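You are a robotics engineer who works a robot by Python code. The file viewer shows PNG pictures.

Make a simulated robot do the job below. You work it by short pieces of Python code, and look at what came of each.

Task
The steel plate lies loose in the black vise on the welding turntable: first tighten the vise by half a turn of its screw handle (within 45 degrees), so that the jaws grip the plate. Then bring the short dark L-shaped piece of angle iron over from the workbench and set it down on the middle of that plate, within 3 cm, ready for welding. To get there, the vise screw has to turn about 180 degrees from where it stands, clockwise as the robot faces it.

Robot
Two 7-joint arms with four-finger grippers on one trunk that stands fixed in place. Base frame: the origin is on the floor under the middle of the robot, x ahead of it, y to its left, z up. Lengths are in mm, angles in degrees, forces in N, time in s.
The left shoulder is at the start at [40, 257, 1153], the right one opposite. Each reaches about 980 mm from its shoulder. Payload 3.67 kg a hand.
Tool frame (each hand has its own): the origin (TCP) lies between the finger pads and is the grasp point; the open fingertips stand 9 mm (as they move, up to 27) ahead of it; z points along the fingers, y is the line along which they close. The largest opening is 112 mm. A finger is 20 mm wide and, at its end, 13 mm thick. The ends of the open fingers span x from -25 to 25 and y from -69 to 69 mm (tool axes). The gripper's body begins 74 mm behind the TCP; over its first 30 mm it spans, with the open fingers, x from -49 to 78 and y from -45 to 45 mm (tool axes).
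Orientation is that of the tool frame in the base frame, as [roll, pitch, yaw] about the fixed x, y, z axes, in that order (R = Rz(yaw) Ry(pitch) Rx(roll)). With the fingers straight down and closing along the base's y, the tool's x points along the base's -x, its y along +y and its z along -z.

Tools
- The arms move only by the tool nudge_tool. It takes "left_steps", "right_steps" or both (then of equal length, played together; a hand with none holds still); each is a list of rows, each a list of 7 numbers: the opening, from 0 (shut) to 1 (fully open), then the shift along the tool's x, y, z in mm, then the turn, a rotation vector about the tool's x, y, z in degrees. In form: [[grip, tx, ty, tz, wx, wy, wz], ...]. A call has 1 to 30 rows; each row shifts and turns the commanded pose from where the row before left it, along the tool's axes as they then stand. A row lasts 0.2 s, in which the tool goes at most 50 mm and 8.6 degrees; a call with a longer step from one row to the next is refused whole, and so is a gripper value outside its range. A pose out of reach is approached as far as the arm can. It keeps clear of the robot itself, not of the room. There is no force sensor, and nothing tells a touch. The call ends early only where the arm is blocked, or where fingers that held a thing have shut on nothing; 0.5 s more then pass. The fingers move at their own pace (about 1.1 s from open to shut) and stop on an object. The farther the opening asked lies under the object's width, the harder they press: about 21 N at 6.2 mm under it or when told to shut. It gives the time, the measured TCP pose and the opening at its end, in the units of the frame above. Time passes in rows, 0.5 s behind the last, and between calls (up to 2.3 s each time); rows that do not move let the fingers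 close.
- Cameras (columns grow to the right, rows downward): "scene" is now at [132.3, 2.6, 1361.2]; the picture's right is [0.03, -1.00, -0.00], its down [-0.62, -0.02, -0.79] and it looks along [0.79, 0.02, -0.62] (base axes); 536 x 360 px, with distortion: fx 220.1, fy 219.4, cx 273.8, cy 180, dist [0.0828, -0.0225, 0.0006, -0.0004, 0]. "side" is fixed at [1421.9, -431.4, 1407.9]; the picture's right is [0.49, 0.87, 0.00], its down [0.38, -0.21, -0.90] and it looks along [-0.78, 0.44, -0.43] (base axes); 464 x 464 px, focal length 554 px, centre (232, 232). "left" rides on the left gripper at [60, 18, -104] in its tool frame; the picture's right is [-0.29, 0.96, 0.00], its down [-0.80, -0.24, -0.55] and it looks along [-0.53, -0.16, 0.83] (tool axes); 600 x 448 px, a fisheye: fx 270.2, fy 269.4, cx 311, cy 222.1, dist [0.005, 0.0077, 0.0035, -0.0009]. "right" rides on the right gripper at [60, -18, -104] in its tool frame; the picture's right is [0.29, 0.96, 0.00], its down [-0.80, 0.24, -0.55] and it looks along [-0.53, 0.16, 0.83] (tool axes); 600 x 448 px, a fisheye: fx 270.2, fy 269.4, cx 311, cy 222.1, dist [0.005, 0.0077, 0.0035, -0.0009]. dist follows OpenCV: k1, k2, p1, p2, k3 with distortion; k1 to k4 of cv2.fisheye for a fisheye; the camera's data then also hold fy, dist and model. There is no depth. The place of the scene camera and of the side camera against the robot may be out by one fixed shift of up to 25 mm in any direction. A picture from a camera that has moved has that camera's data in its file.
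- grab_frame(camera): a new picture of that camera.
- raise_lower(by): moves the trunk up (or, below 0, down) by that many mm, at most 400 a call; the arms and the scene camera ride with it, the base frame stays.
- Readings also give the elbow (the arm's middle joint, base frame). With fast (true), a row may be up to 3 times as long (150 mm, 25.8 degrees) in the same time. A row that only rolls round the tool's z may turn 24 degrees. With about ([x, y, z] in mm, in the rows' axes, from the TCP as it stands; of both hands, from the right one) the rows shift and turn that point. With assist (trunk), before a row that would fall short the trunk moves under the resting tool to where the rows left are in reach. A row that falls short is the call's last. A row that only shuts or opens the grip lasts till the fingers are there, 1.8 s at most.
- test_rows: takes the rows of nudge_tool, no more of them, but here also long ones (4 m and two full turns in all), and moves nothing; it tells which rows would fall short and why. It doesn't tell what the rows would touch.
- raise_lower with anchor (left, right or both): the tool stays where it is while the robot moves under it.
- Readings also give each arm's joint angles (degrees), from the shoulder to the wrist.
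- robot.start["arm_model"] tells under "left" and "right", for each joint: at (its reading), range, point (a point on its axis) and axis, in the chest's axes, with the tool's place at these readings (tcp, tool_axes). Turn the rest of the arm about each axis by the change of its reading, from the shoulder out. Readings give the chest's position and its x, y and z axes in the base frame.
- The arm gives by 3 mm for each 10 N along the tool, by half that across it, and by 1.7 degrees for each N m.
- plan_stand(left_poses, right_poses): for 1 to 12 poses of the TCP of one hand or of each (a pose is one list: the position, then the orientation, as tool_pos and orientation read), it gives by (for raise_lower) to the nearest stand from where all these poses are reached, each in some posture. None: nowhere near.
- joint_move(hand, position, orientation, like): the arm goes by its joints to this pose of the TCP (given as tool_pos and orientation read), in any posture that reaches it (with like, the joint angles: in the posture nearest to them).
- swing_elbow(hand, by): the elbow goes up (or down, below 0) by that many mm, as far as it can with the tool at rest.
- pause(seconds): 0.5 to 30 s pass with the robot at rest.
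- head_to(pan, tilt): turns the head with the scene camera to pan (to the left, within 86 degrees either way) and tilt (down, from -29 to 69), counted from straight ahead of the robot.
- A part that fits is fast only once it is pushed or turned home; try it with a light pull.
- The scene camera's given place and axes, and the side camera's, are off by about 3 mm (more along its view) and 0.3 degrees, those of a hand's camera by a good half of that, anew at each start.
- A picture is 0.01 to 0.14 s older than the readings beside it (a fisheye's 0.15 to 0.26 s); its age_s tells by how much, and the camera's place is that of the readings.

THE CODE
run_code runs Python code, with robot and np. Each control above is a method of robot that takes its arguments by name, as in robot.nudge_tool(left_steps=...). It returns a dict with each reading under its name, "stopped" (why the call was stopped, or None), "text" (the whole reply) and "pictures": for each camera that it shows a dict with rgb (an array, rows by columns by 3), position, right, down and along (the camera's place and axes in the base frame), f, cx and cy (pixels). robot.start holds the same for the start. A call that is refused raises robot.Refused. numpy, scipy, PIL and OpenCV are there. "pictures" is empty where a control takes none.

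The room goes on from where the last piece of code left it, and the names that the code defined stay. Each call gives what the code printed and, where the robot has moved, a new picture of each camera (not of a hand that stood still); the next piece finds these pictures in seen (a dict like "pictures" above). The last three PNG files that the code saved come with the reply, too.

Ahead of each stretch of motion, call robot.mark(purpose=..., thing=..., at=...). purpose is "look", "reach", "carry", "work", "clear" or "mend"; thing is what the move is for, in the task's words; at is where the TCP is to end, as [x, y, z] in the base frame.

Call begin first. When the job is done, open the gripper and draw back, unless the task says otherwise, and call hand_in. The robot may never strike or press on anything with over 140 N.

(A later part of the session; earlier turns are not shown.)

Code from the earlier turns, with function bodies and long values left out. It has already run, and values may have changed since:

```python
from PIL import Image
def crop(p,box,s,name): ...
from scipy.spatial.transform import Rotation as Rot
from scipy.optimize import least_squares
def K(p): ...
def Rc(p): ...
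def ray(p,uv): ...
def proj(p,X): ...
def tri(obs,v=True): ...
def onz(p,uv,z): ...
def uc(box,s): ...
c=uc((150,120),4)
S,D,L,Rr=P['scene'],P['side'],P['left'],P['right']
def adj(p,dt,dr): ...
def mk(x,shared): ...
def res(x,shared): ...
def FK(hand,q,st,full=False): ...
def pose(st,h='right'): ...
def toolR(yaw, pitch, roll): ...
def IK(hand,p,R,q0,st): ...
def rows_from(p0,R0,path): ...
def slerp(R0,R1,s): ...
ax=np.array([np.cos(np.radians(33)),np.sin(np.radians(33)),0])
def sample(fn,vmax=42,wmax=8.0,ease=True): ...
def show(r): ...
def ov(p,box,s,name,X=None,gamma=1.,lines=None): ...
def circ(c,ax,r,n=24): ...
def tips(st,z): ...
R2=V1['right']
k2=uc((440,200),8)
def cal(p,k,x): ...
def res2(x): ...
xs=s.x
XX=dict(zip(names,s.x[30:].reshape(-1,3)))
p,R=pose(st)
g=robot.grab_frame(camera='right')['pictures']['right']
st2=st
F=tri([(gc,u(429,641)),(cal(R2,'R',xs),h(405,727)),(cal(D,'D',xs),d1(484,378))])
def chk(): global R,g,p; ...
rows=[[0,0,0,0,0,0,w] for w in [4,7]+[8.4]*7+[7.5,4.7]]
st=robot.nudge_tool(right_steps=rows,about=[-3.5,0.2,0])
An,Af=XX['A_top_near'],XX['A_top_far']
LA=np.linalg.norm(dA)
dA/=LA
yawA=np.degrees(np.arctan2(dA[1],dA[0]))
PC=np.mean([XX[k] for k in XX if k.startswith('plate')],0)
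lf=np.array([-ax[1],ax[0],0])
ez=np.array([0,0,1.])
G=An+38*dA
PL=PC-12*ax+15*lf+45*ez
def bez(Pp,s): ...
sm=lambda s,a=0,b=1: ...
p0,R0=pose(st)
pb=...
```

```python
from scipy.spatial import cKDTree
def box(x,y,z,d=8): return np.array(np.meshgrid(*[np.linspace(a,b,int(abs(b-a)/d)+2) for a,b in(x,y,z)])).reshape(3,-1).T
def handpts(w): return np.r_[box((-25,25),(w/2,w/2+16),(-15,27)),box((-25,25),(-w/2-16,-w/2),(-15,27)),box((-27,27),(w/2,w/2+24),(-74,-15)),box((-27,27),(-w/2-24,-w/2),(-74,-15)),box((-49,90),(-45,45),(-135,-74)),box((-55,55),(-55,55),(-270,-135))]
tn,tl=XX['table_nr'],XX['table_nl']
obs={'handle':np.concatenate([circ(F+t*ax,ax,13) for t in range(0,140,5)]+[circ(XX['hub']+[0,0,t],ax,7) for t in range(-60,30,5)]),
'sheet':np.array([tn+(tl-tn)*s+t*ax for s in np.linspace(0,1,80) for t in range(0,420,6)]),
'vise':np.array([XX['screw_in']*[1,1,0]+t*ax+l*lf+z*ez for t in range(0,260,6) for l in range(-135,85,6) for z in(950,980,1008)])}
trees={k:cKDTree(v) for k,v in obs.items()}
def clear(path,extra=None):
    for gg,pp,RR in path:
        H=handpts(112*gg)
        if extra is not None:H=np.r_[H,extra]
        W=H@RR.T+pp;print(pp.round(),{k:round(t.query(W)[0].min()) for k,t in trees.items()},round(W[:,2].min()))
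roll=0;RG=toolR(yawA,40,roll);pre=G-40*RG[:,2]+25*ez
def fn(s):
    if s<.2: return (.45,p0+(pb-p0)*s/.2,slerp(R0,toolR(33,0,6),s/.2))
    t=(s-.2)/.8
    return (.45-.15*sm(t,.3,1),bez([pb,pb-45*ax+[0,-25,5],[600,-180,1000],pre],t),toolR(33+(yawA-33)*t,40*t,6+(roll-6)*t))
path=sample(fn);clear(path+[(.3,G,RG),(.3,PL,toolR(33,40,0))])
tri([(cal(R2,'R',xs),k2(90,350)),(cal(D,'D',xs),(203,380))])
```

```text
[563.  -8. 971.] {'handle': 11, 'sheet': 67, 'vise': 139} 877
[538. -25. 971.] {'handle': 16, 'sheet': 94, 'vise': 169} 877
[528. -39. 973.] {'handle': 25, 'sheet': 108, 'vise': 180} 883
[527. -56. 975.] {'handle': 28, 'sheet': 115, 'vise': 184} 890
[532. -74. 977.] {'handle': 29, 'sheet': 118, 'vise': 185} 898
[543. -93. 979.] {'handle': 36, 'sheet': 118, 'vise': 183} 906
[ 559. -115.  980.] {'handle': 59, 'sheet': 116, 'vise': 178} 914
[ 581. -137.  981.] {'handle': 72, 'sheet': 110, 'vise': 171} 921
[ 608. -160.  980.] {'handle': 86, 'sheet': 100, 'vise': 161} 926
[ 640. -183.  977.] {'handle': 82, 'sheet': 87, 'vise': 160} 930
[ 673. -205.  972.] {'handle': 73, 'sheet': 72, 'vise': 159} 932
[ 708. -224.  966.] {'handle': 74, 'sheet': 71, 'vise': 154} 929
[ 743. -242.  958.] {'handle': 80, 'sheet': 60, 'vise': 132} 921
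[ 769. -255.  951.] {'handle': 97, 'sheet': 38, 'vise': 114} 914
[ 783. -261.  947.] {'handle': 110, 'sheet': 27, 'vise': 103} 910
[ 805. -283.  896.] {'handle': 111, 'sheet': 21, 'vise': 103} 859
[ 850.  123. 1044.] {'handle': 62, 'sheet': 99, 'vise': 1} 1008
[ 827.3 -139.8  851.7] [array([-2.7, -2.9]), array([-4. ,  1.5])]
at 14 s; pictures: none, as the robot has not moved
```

```python
rows=[[.45,0,0,0,0,0,0]]+rows_from(p0,R0,path)
t=robot.test_rows(right_steps=rows)['text'];print(t)
if 'every row' in t:
    robot.mark(purpose='clear',thing='vise screw handle',at=list(map(float,path[1][1])))
    st=robot.nudge_tool(right_steps=rows[:3]);show(st)
    if st['stopped'] is None:
        robot.mark(purpose='reach',thing='angle iron',at=list(map(float,G)))
        st=robot.nudge_tool(right_steps=rows[3:]);show(st)
p,R=pose(st);print(pre,Rot.from_matrix(R.T@RG).as_rotvec(degrees=True))
g=robot.grab_frame(camera='right')['pictures']['right'];ov(cal(g,'R',xs),(170,20,450,300),4,'a.png',[XX[k] for k in XX if k[0]=='A'],.6)
```

```text
every row is in reach
None {'t': 14.9, 'left_tool_pos': [556.4, 179.9, 1225.9], 'right_tool_pos': [536.5, -28.0, 969.0], 'right_orientation': [88.9, 83.9, 122.0], 'right_gripper_width': 50.3, 'right_joint angles': [34.4, 51.9, -65.1, 130.8, -33.4, -37.1, 90.0], 'right_elbow': [185.9, -516.9, 963.0], "right joints allow a turn about the tool's z of": [190.0, -310.0], 'chest position': [5.2, -0.5, 1152.4]}
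None {'t': 17.9, 'left_tool_pos': [558.2, 181.1, 1225.2], 'right_tool_pos': [781.7, -262.6, 942.5], 'right_orientation': [-179.9, 50.0, 134.8], 'right_gripper_width': 33.9, 'right_joint angles': [57.9, 21.5, -48.6, 76.6, 2.9, -95.7, 73.2], 'right_elbow': [336.9, -361.6, 993.1], "right joints allow a turn about the tool's z of": [130.0, -270.0], 'chest position': [6.2, 0.4, 1151.3]}
[ 783.08977349 -261.40896764  946.71150439] [-3.56363868e-01 -1.87723309e-04 -2.15115011e-01]
at 18 s; pictures: scene, right, side, a.png
```

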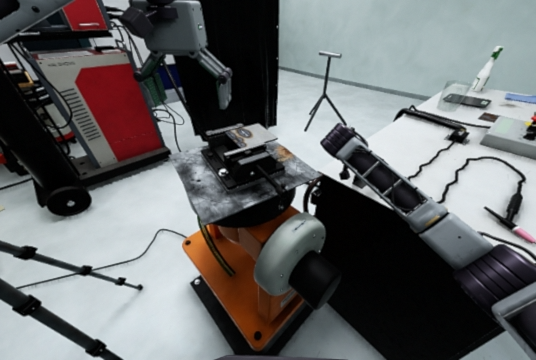

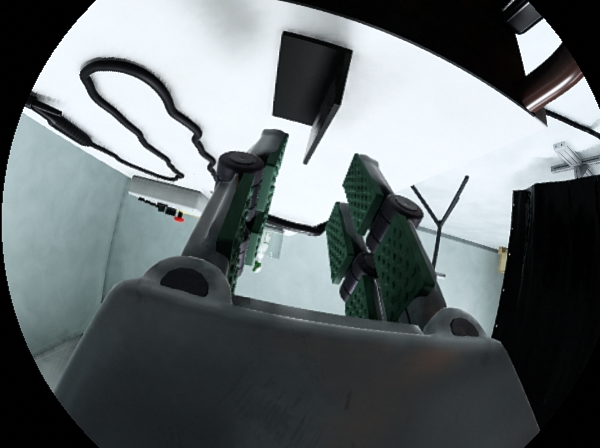

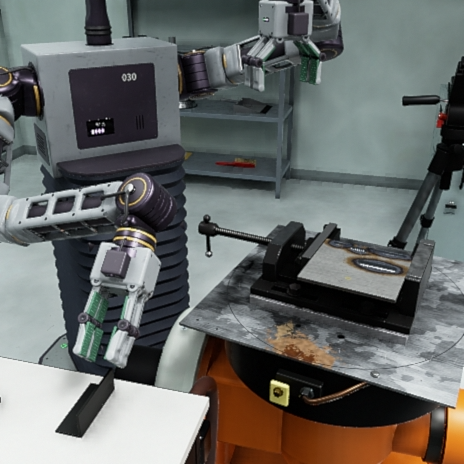

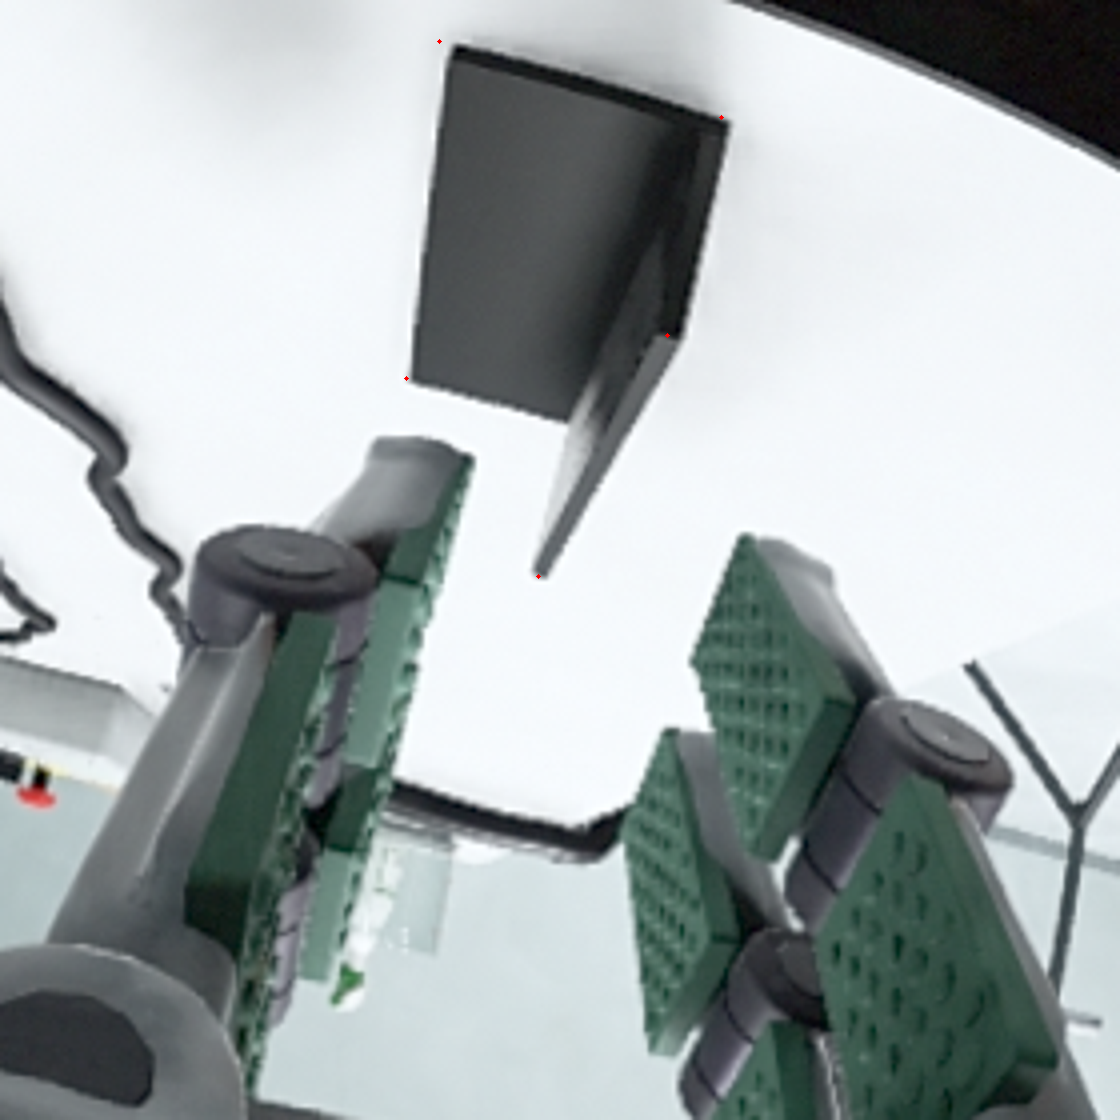

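```python
V3=dict(seen);st3=st
nA=np.array([-dA[1],dA[0],0]);G2=G+0.5*nA;G2[2]=895.5
path=[(.3-.08*s,p+(G2-p)*s,slerp(R,RG,s)) for s in(.2,.52,.8,.95,1)]
robot.mark(purpose='reach',thing='angle iron',at=list(map(float,G2)))
st=robot.nudge_tool(right_steps=rows_from(p,R,path)+[[0,0,0,0,0,0,0]]);show(st);print(G2)
g=robot.grab_frame(camera='right')['pictures']['right'];ov(cal(g,'R',xs),(170,20,450,300),4,'a.png',[XX[k] for k in XX if k[0]=='A'],.6)
ov(robot.grab_frame(camera='side')['pictures']['side'],(30,320,160,450),7,'b.png',None,.7)
```

```text
None {'t': 19.8, 'left_tool_pos': [558.4, 180.9, 1225.2], 'right_tool_pos': [806.6, -283.4, 897.2], 'right_orientation': [-179.6, 49.8, 135.5], 'right_gripper_width': 4.1, 'right_joint angles': [56.8, 20.5, -48.8, 68.9, 1.9, -87.9, 73.4], 'right_elbow': [333.7, -353.8, 985.7], "right joints allow a turn about the tool's z of": [130.0, -270.0], 'chest position': [6.3, 0.2, 1151.3]}
[ 805.16036679 -282.67061042  895.5       ]
at 20 s; pictures: scene, right, side, a.png, b.png
```

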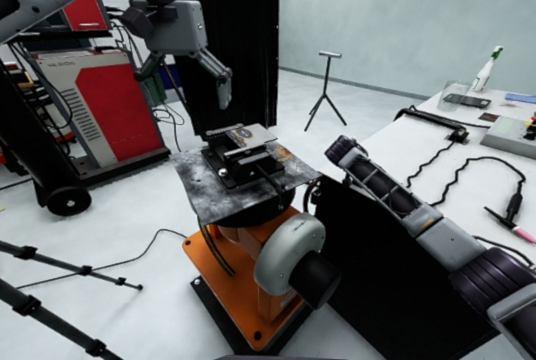

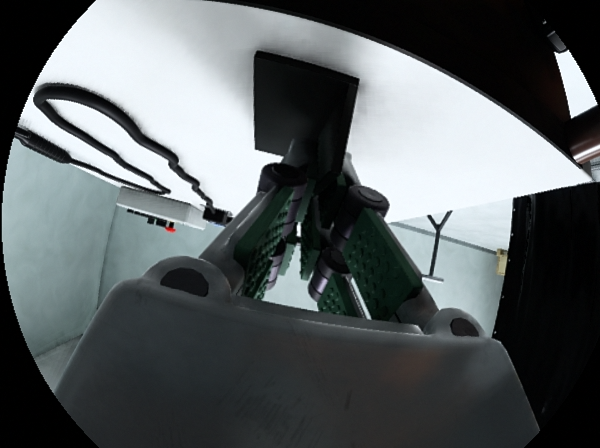

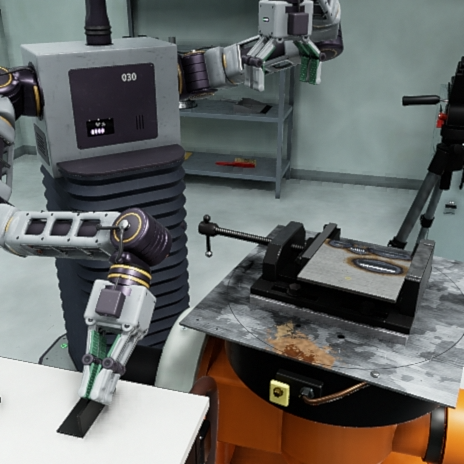

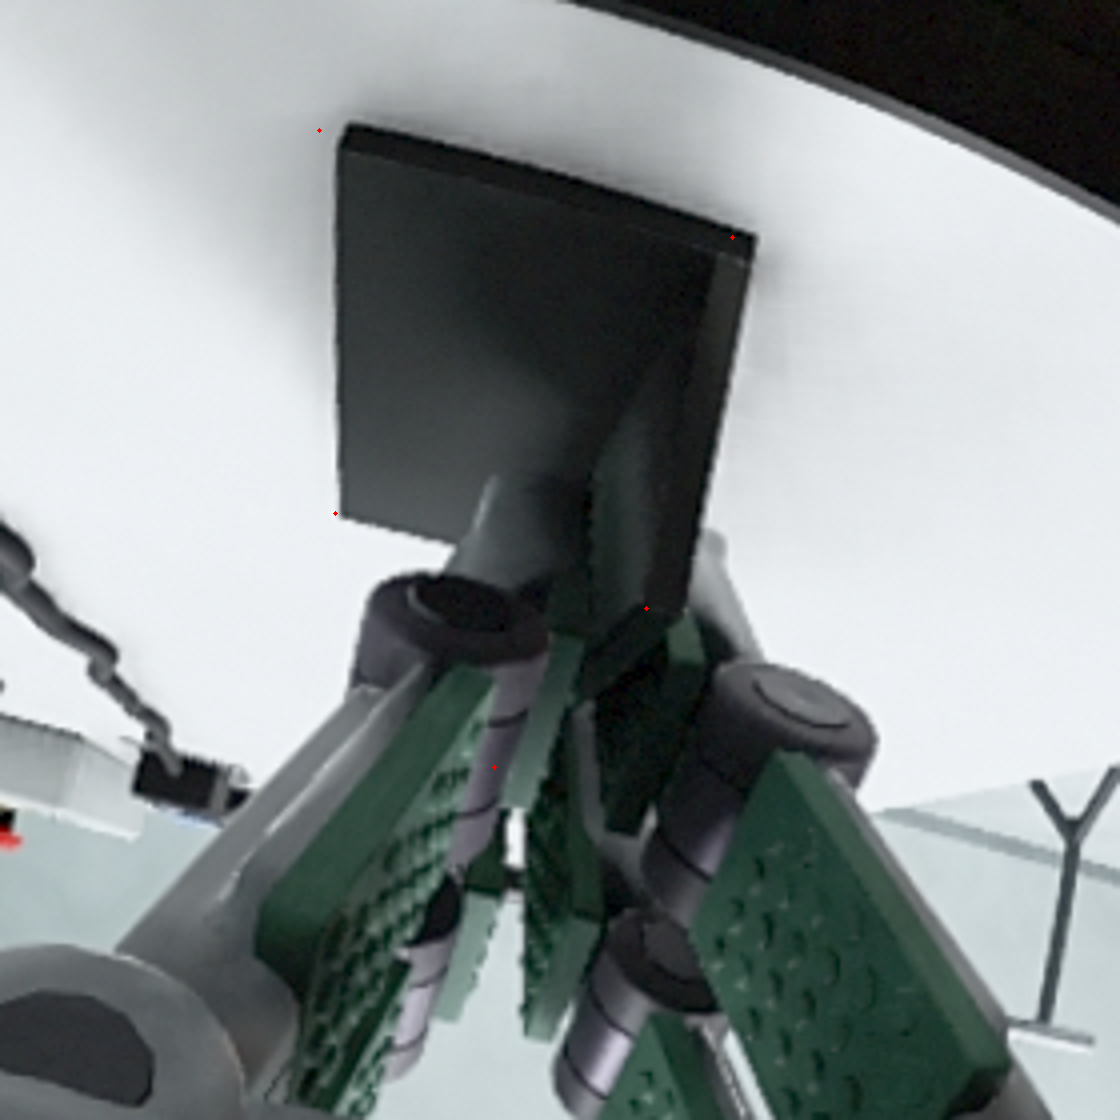

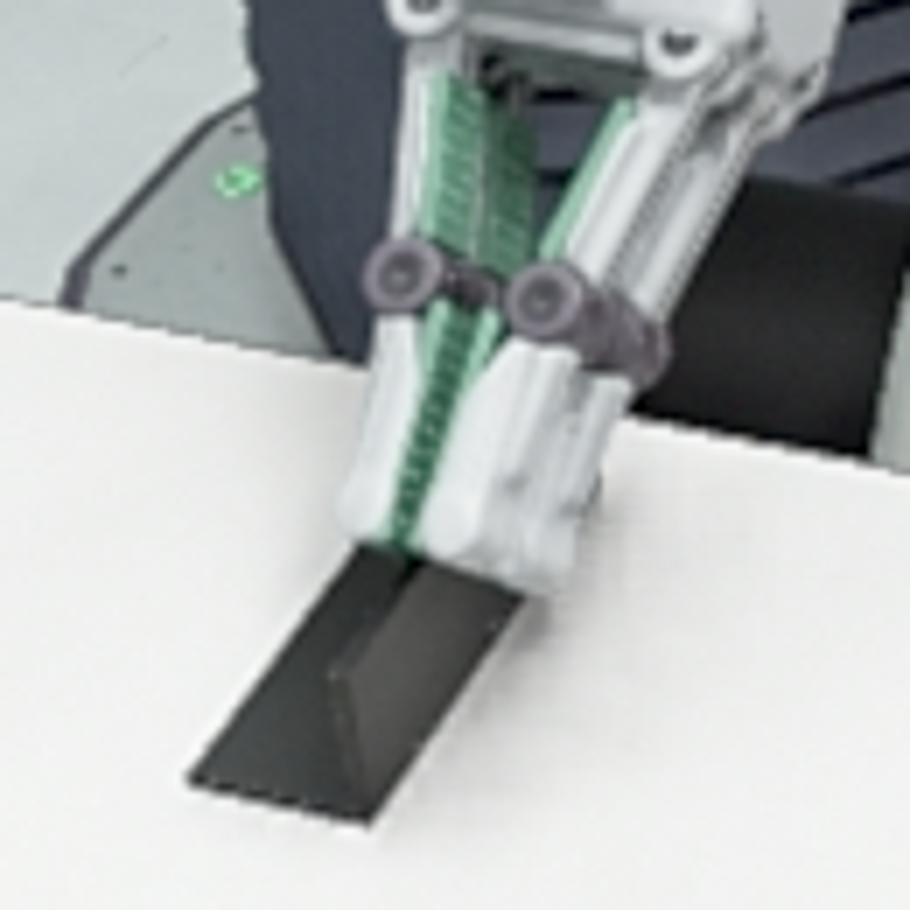

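```python
V4=dict(seen);st4=st;g4=g
p,R=pose(st)
A0=np.array([An[0],An[1],850.3])+0.7*nA
AP=np.array([A0+s*dA+n*nA+z*ez for s in(0,100) for n,z in((2,0),(2,40),(-2,40),(-2,4),(-38,4),(-38,0))]);APt=(AP-p)@R
Rz=lambda d:Rot.from_euler('z',d,degrees=True).as_matrix()
dy=33-yawA;RP=Rz(dy)@R
cen=A0+50*dA-16*nA
PL=PC+Rz(dy)@(p-cen);H=PL+25*ez;print(PL)
path=sample(lambda t:(0,bez([p,p+190*ez,PL+[-60,-210,70],PL+80*ez,H],t),Rz(dy*sm(t,.1,.9))@R),vmax=32,wmax=6.5)
clear(path,APt)
rows=rows_from(p,R,path);t=robot.test_rows(right_steps=rows_from(p,R,path+[(0,PL-3*ez,RP)]))['text'];print(len(rows),t)
mins=[min(tr.query(np.r_[handpts(4),APt]@RR.T+pp)[0].min() for tr in trees.values()) for _,pp,RR in path]
if 'every row' in t and min(mins)>12:
    robot.mark(purpose='carry',thing='angle iron',at=list(map(float,PL)))
    st=robot.nudge_tool(right_steps=rows);show(st)
    p,R=pose(st);M=np.r_[APt@R.T+p,[XX[k] for k in XX if k.startswith('plate')],[PC]]
    g=robot.grab_frame(camera='right')['pictures']['right'];ov(cal(g,'R',xs),(120,0,520,280),3,'a.png',M,.6)
    gd=robot.grab_frame(camera='side')['pictures']['side'];ov(cal(gd,'D',xs),(260,170,450,320),6,'b.png',M,.7)
```

```text
[ 850.5626625   125.25773852 1046.06094119]
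[ 807. -283.  909.] {'handle': 119, 'sheet': 21, 'vise': 102} 862
[ 806. -281.  932.] {'handle': 127, 'sheet': 27, 'vise': 101} 885
[ 806. -273.  961.] {'handle': 139, 'sheet': 41, 'vise': 101} 915
[ 806. -260.  989.] {'handle': 152, 'sheet': 60, 'vise': 100} 942
[ 805. -243. 1014.] {'handle': 157, 'sheet': 83, 'vise': 95} 967
[ 805. -221. 1035.] {'handle': 149, 'sheet': 103, 'vise': 89} 988
[ 806. -196. 1052.] {'handle': 143, 'sheet': 106, 'vise': 81} 1005
[ 807. -169. 1067.] {'handle': 139, 'sheet': 113, 'vise': 79} 1020
[ 809. -143. 1078.] {'handle': 134, 'sheet': 122, 'vise': 81} 1031
[ 811. -116. 1086.] {'handle': 129, 'sheet': 130, 'vise': 80} 1039
[ 813.  -90. 1093.] {'handle': 123, 'sheet': 137, 'vise': 64} 1046
[ 816.  -64. 1098.] {'handle': 118, 'sheet': 142, 'vise': 52} 1051
[ 819.  -38. 1102.] {'handle': 114, 'sheet': 146, 'vise': 48} 1055
[ 823.  -12. 1104.] {'handle': 110, 'sheet': 148, 'vise': 50} 1057
[ 828.   16. 1106.] {'handle': 106, 'sheet': 149, 'vise': 51} 1059
[ 833.   45. 1105.] {'handle': 102, 'sheet': 149, 'vise': 50} 1058
[ 839.   74. 1102.] {'handle': 99, 'sheet': 146, 'vise': 47} 1055
[ 845.  103. 1095.] {'handle': 95, 'sheet': 139, 'vise': 40} 1048
[ 850.  121. 1082.] {'handle': 91, 'sheet': 126, 'vise': 27} 1035
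[ 851.  125. 1071.] {'handle': 84, 'sheet': 115, 'vise': 16} 1024
20 every row is in reach
None {'t': 25.0, 'left_tool_pos': [556.2, 181.0, 1225.6], 'right_tool_pos': [847.1, 122.8, 1070.8], 'right_orientation': [-179.1, 50.2, -146.2], 'right_gripper_width': 4.1, 'right_joint angles': [77.4, -7.1, -44.8, 44.9, 40.5, -60.2, 5.3], 'right_elbow': [383.9, -189.1, 1096.1], "right joints allow a turn about the tool's z of": [180.0, -180.0], 'chest position': [7.4, 1.1, 1151.0]}
at 25 s; pictures: scene, right, side, a.png, b.png
```

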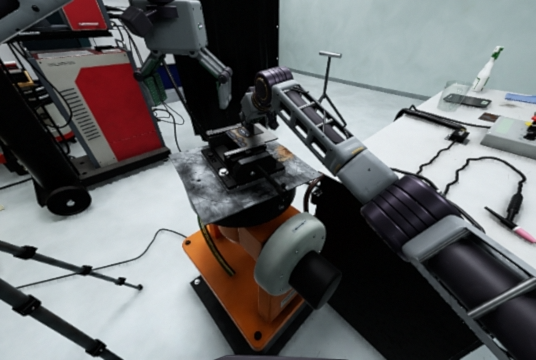

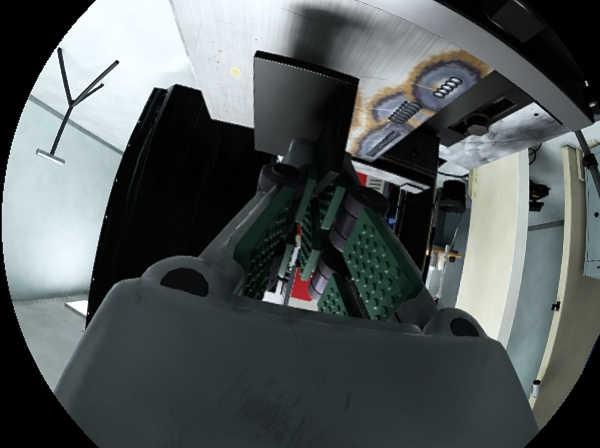

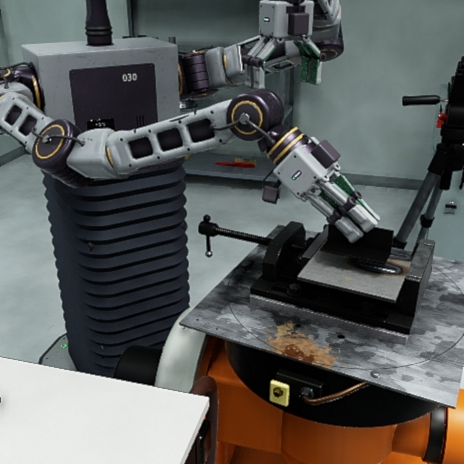

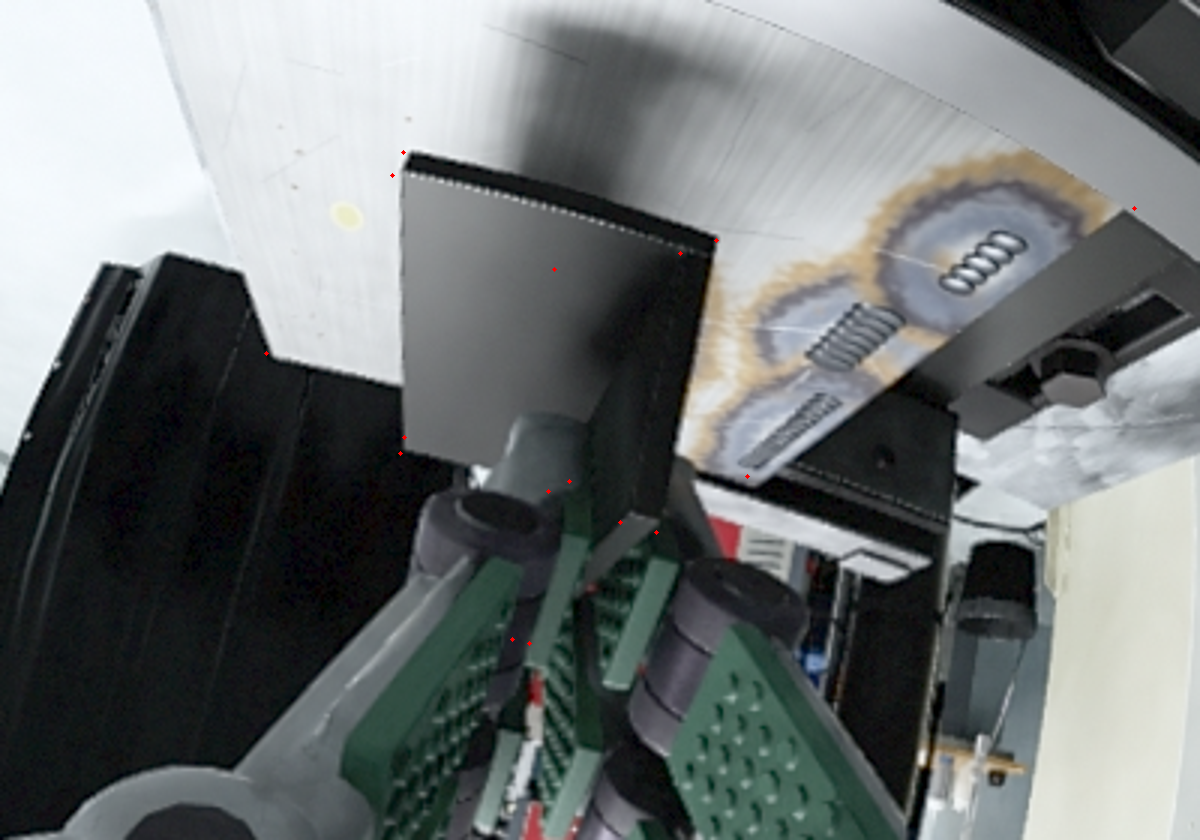

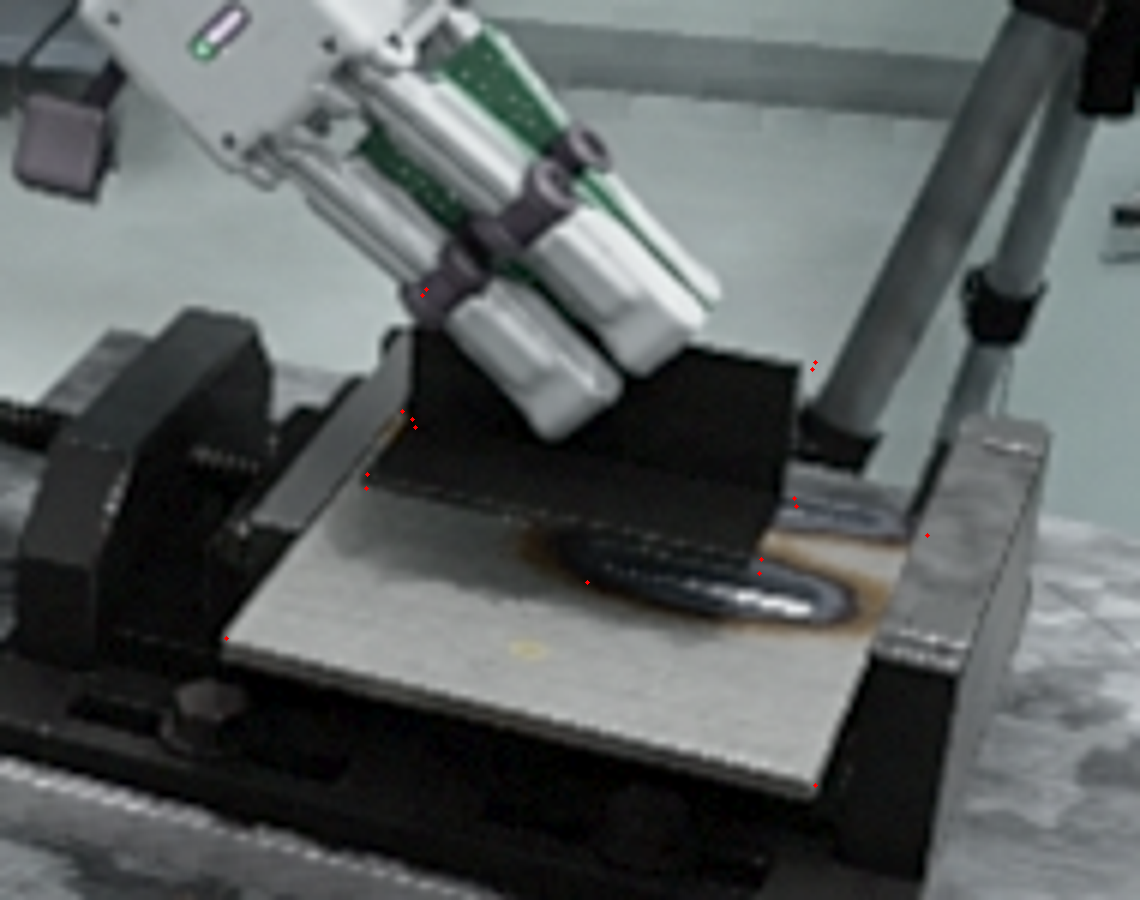

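```python
u=uc((120,0),3);v=uc((260,170),6);gc=cal(g,'R',xs);dc=cal(gd,'D',xs)
Z=[tri([(gc,u(346,215)),(dc,v(528,650))]),tri([(gc,u(272,357)),(dc,v(812,787))]),tri([(gc,u(1123,208)),(dc,v(402,412)),(cal(L,'L',xs),c(692,527))])]
zp=np.mean([z[2] for z in Z]+[PC[2]]);W=APt@R.T+p;print(zp,W[[0,5,6,11]].round(1))
dz=W[[0,5,6,11],2].mean()-zp+1.2
T=np.array([PL[0],PL[1],p[2]-dz]);print(T)
if 22<dz<30:
    path=[(0,p+(T-p)*[min(1,1.5*s),min(1,1.5*s),s],slerp(R,RP,min(1,1.5*s))) for s in(.2,.48,.72,.87,.95,1)]
    robot.mark(purpose='carry',thing='angle iron',at=list(map(float,T)))
    st=robot.nudge_tool(right_steps=rows_from(p,R,path));show(st)
    p,R=pose(st);M=np.r_[APt@R.T+p,[XX[k] for k in XX if k.startswith('plate')],[PC]]
    g5=g;g=robot.grab_frame(camera='right')['pictures']['right'];ov(cal(g,'R',xs),(120,0,520,280),3,'a.png',M,.6)
    gd=robot.grab_frame(camera='side')['pictures']['side'];ov(cal(gd,'D',xs),(260,170,450,320),6,'b.png',M,.7)
```

```text
[ 888.4   80.7 1000.1] [array([-0.2, -0.7]), array([ 0.2, -0.2])]
[967.8  98.8 999.4] [array([-0.4, -1.3]), array([ 0.6, -0.6])]
[ 768.9  136.4 1000.5] [array([1., 0.]), array([0.3, 0.1]), array([-0.3,  0.1])]
999.793761943577 [[ 813.5  102.6 1023.6]
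 [ 835.3   69.1 1023.8]
 [ 897.3  157.2 1024.3]
 [ 919.1  123.6 1024.5]]
[ 850.5626625   125.25773852 1045.31685944]
None {'t': 26.4, 'left_tool_pos': [556.2, 181.1, 1225.6], 'right_tool_pos': [850.4, 127.1, 1048.1], 'right_orientation': [-179.7, 49.5, -146.6], 'right_gripper_width': 4.1, 'right_joint angles': [76.7, -8.4, -44.9, 41.9, 40.4, -58.3, 4.3], 'right_elbow': [381.0, -182.8, 1096.6], "right joints allow a turn about the tool's z of": [180.0, -180.0], 'chest position': [7.5, 1.2, 1151.0]}
at 26 s; pictures: scene, right, side, a.png, b.png
```

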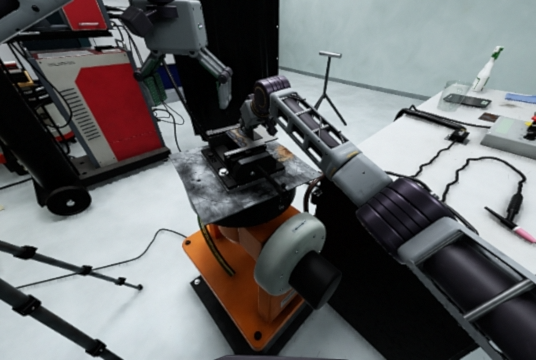

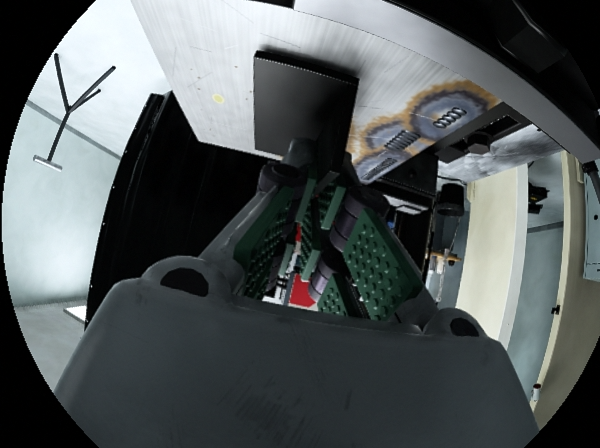

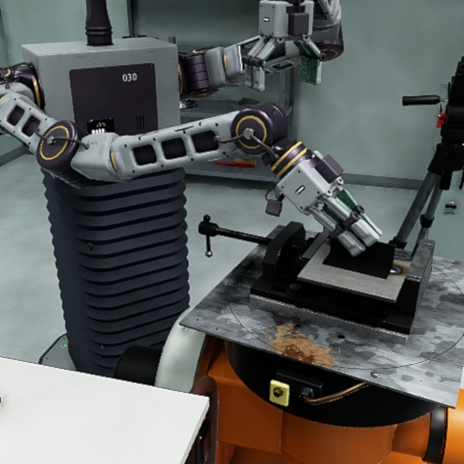

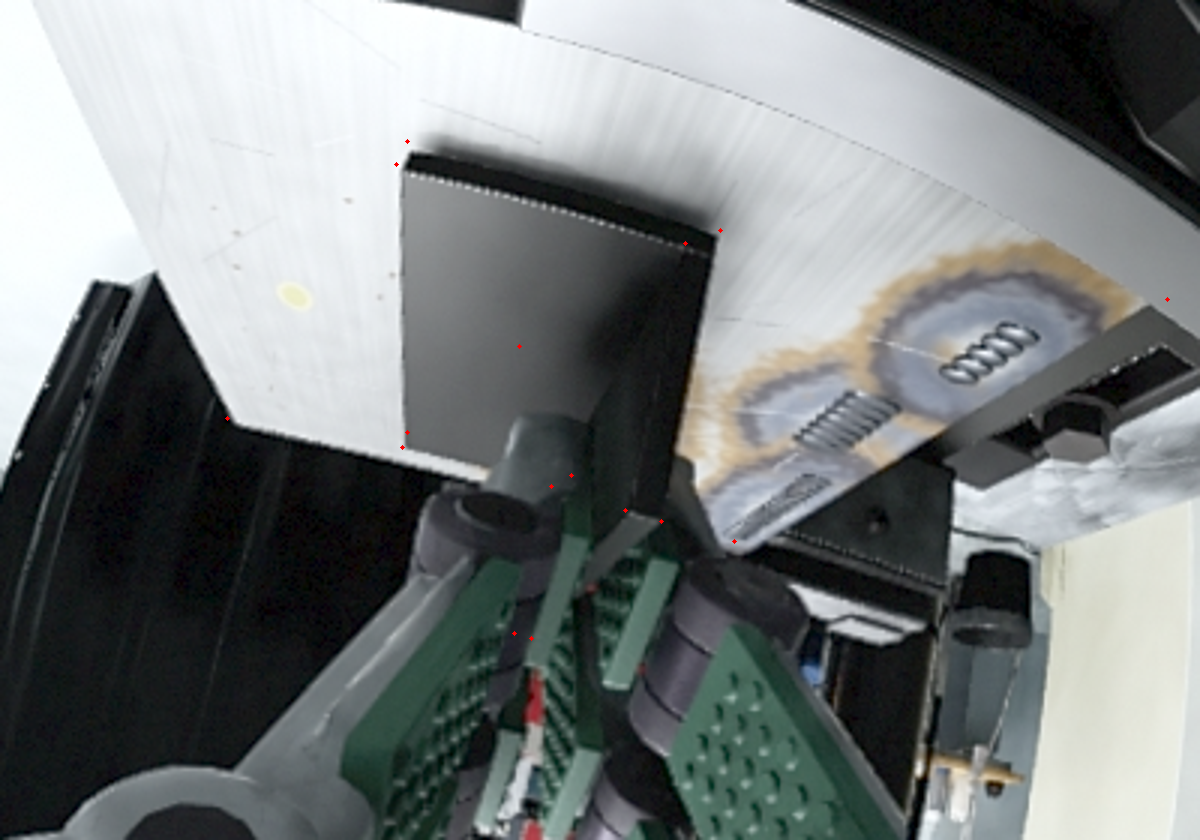

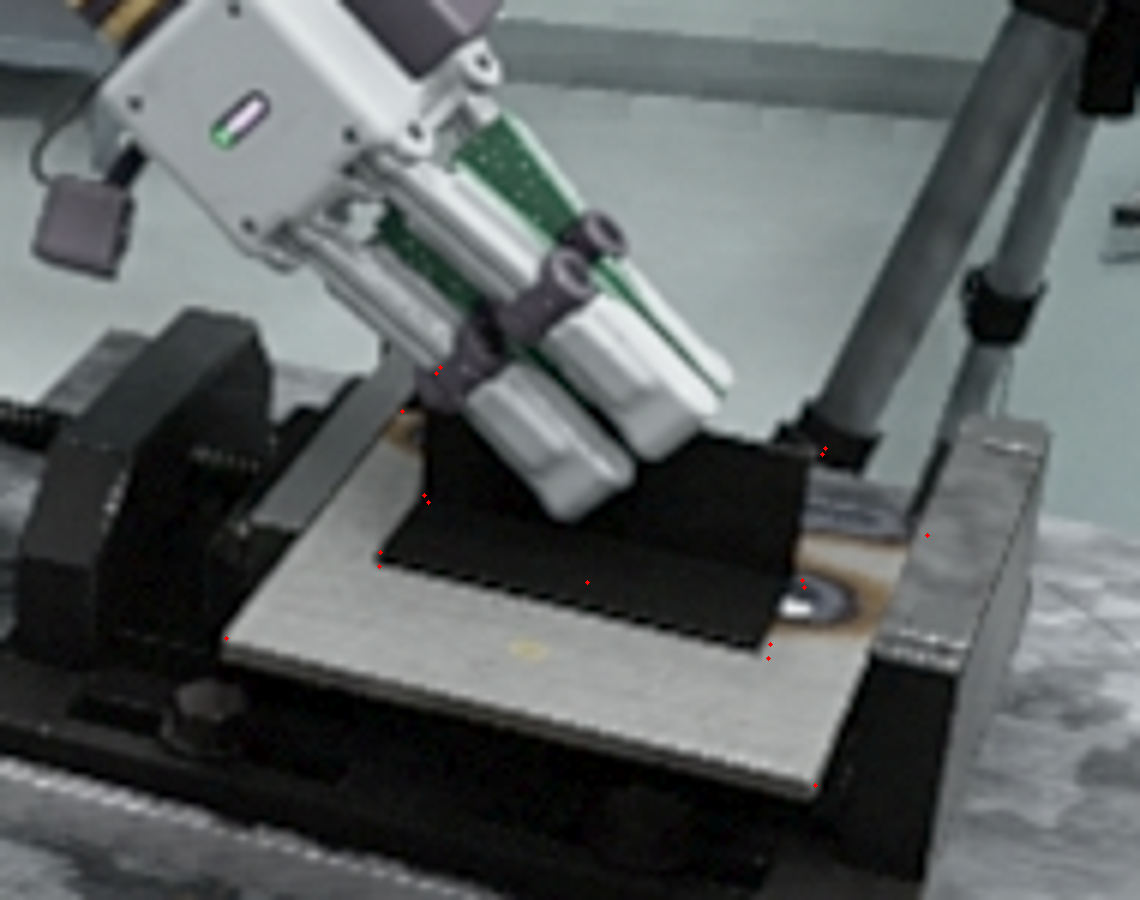

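```python
print(g5['position'],g['position'],g4['position'])
ga,gb=cal(g5,'R',xs),cal(g,'R',xs)
m=[((346,215),(294,296)),((272,357),(233,423)),((1123,208),(1150,305)),((408,119),(348,200)),((299,152),(236,233)),((294,187),(236,267)),((982,262),(988,353)),((854,338),(846,421)),((755,486),(740,555))]
# pose of picture b relative to a from plate features on z=zp
Xp=np.array([onz(ga,u(*x),zp) for x,y in m]);Ub=np.array([u(*y) for x,y in m])
s=least_squares(lambda x:np.r_[(proj(adj(gb,x[:3],x[3:]),Xp)-Ub).ravel()/.4,x[3:]/.3],np.zeros(6));print(s.x.round(2),s.cost)
gb2=adj(gb,s.x[:3],s.x[3:]);print('cam height over plate',gb2['position'][2]-zp,'over bench at grasp',cal(g4,'R',xs)['position'][2]-850.3)
for x,y in m: tri([(ga,u(*x)),(gb,u(*y))])
# bottom corners of the piece if they lay on the plate / bench
for cam,z in((gb2,zp),(cal(g4,'R',xs),850.3)):
    c1,c2=onz(cam,u(411,152),z),onz(cam,u(717,236),z);print(c1.round(1),c2.round(1),np.linalg.norm(c1-c2))
print('shadow edge',onz(ga,u(620,35),zp)@ax,onz(gb2,u(570,170),zp)@ax,'piece edge',onz(gb2,u(570,187),zp)@ax)
im=np.hstack([np.array(Image.fromarray((255*(x['rgb']/255.)**.6).astype(np.uint8)).crop((235,25,385,185)).resize((600,640),Image.BICUBIC)) for x in(g4,g)]);Image.fromarray(im).save('a.png')
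```

```text
[ 757.1   42.2 1091. ] [ 761.5   46.9 1070.7] [ 708.  -211.8  919. ]
[-0.35 -1.17 -0.1   0.07  0.12  0.19] 5.973410740273425
cam height over plate 69.80940849298304 over bench at grasp 67.70348651997176
[ 883.8   80.1 1003.6] [array([0.6, 0.4]), array([-0.7, -0.4])]
[ 963.    98.3 1002.3] [array([0., 0.]), array([-0., -0.])]
[ 769.2  132.6 1004.2] [array([-0.9,  0.3]), array([ 1.1, -0.3])]
[ 852.7   73.5 1003.1] [array([0.5, 0.4]), array([-0.6, -0.4])]
[ 875.1   65.  1002.9] [array([0.5, 0.4]), array([-0.6, -0.4])]
[ 885.8   69.1 1002.5] [array([0.5, 0.4]), array([-0.6, -0.4])]
[ 793.5  140.3 1003.1] [array([-0.6,  0.1]), array([ 0.7, -0. ])]
[ 825.6  157.1 1000.9] [array([-0.2, -0. ]), array([0.2, 0. ])]
[ 882.   207.7 1004.7] [array([-0.3, -0.1]), array([0.3, 0.1])]
[840.3  74.6 999.8] [817.8 108.  999.8] 40.27888148892373
[ 752.  -282.5  850.3] [ 779.5 -254.1  850.3] 39.495509355186215
shadow edge 730.7948547237633 741.1738018358675 piece edge 744.3751969099204
at 26 s; pictures: a.png
```

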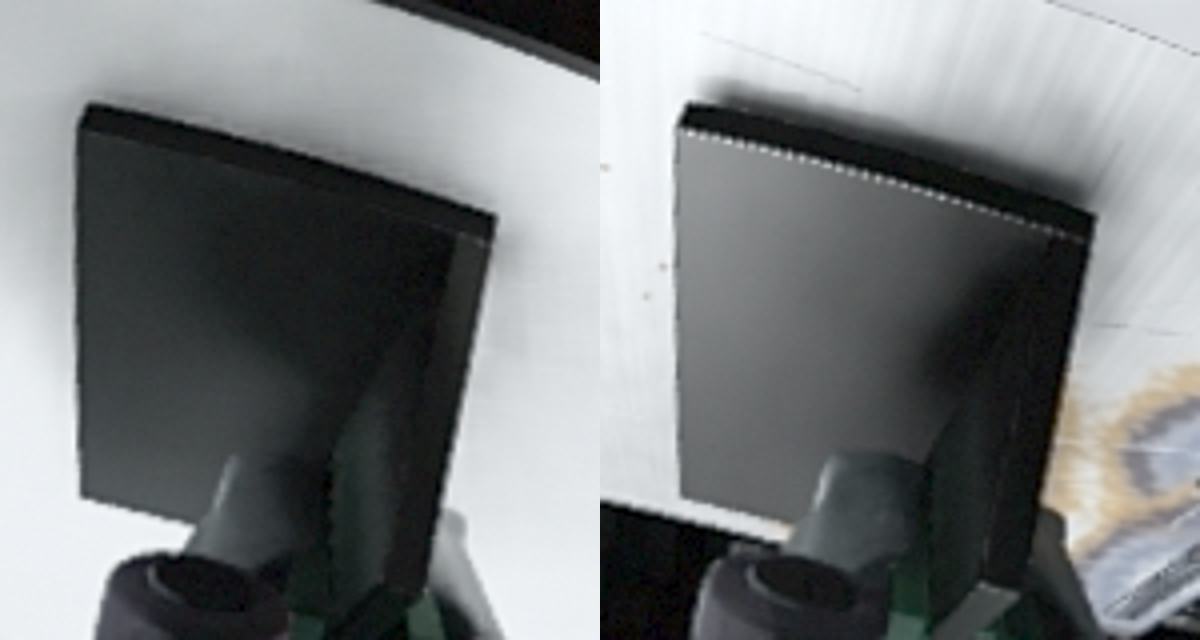

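```python
d=R.T@np.array([0,0,-2.6])
st=robot.nudge_tool(right_steps=[[0,*map(float,d*.6),0,0,0],[0,*map(float,d*.4),0,0,0]]);show(st)
g6=g;g=robot.grab_frame(camera='right')['pictures']['right']
im=np.hstack([np.array(Image.fromarray((255*(x['rgb']/255.)**.6).astype(np.uint8)).crop((235,25,385,185)).resize((600,640),Image.BICUBIC)) for x in(g6,g)]);Image.fromarray(im).save('a.png')
```

```text
None {'t': 26.9, 'left_tool_pos': [555.9, 181.1, 1225.8], 'right_tool_pos': [848.9, 126.8, 1047.1], 'right_orientation': [-179.6, 49.9, -146.5], 'right_gripper_width': 4.1, 'right_joint angles': [76.2, -8.0, -45.0, 42.9, 40.1, -58.2, 4.7], 'right_elbow': [379.4, -186.8, 1092.6], "right joints allow a turn about the tool's z of": [180.0, -180.0], 'chest position': [7.1, 1.1, 1151.0]}
at 27 s; pictures: scene, side, a.png
```

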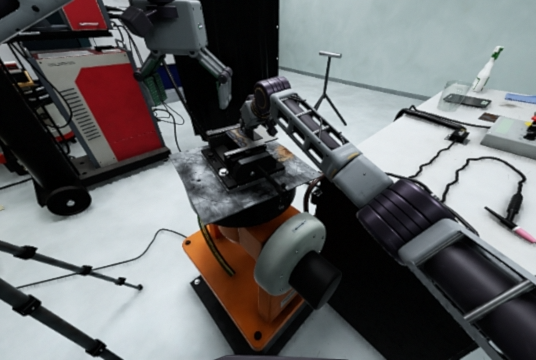

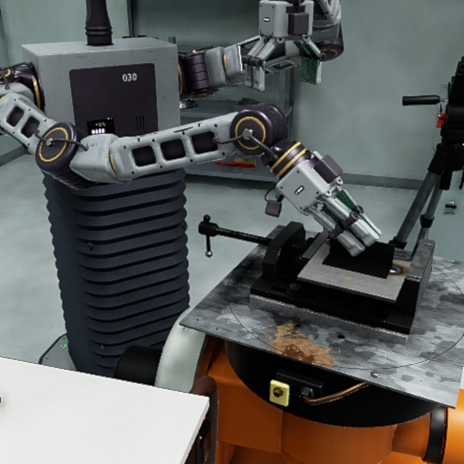

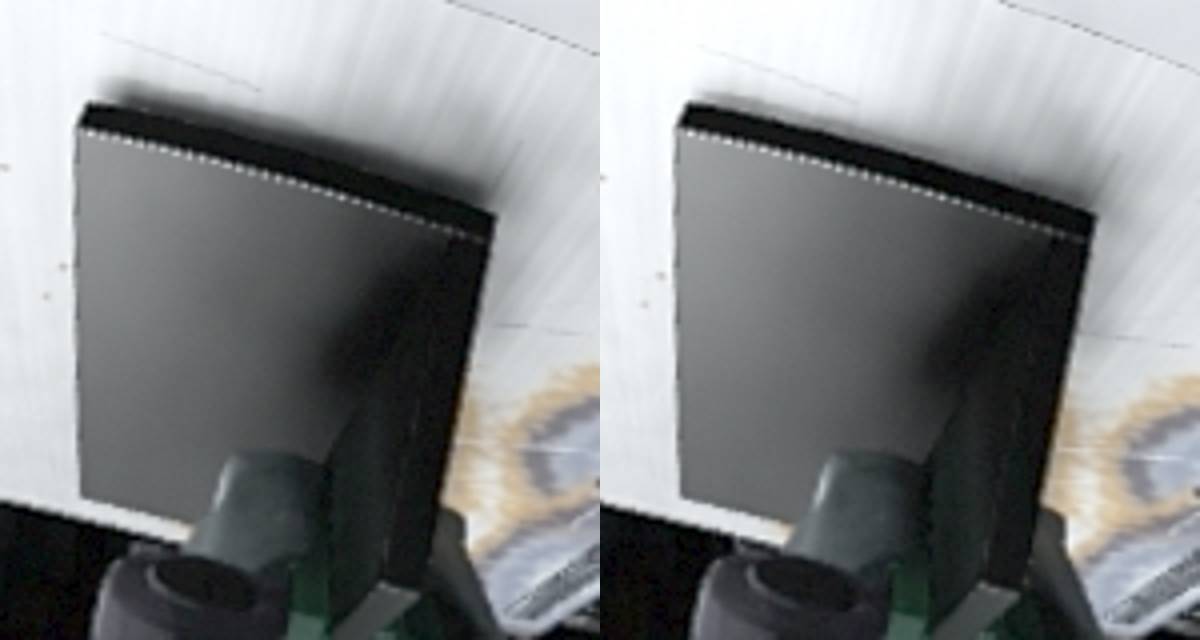

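```python
p,R=pose(st);E=np.array([745,0,1140.])
path=sample(lambda t:(.3+.7*sm(t,.1,.9),bez([p,p-50*R[:,2]+45*ez,E],t),R),vmax=32)
rows=[[.3,0,0,0,0,0,0]]+rows_from(p,R,path)
t=robot.test_rows(right_steps=rows)['text'];print(t)
if 'every row' in t:
    robot.mark(purpose='clear',thing='angle iron',at=list(map(float,E)))
    st=robot.nudge_tool(right_steps=rows);show(st)
gd=robot.grab_frame(camera='side')['pictures']['side'];dc=cal(gd,'D',xs)
ov(dc,(170,180,450,340),4,'b.png',[PC,2*XX['hub']-XX['ball']],.7)
g=robot.grab_frame(camera='right')['pictures']['right'];ov(cal(g,'R',xs),(220,20,480,240),4,'a.png',[PC],.7)
gl=robot.grab_frame(camera='left')['pictures']['left'];ov(cal(gl,'L',xs),(150,120,430,330),4,'c.png',[PC,2*XX['hub']-XX['ball']],.7)
```

```text
every row is in reach
None {'t': 29.8, 'left_tool_pos': [556.3, 180.8, 1225.6], 'right_tool_pos': [746.8, 0.9, 1135.8], 'right_orientation': [-179.7, 49.7, -146.5], 'right_gripper_width': 111.1, 'right_joint angles': [68.4, 14.7, -40.4, 85.7, 45.5, -79.9, 13.5], 'right_elbow': [369.4, -325.6, 1049.0], "right joints allow a turn about the tool's z of": [180.0, -200.0], 'chest position': [6.6, 0.9, 1152.3]}
at 30 s; pictures: scene, right, side, b.png, a.png, c.png
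```

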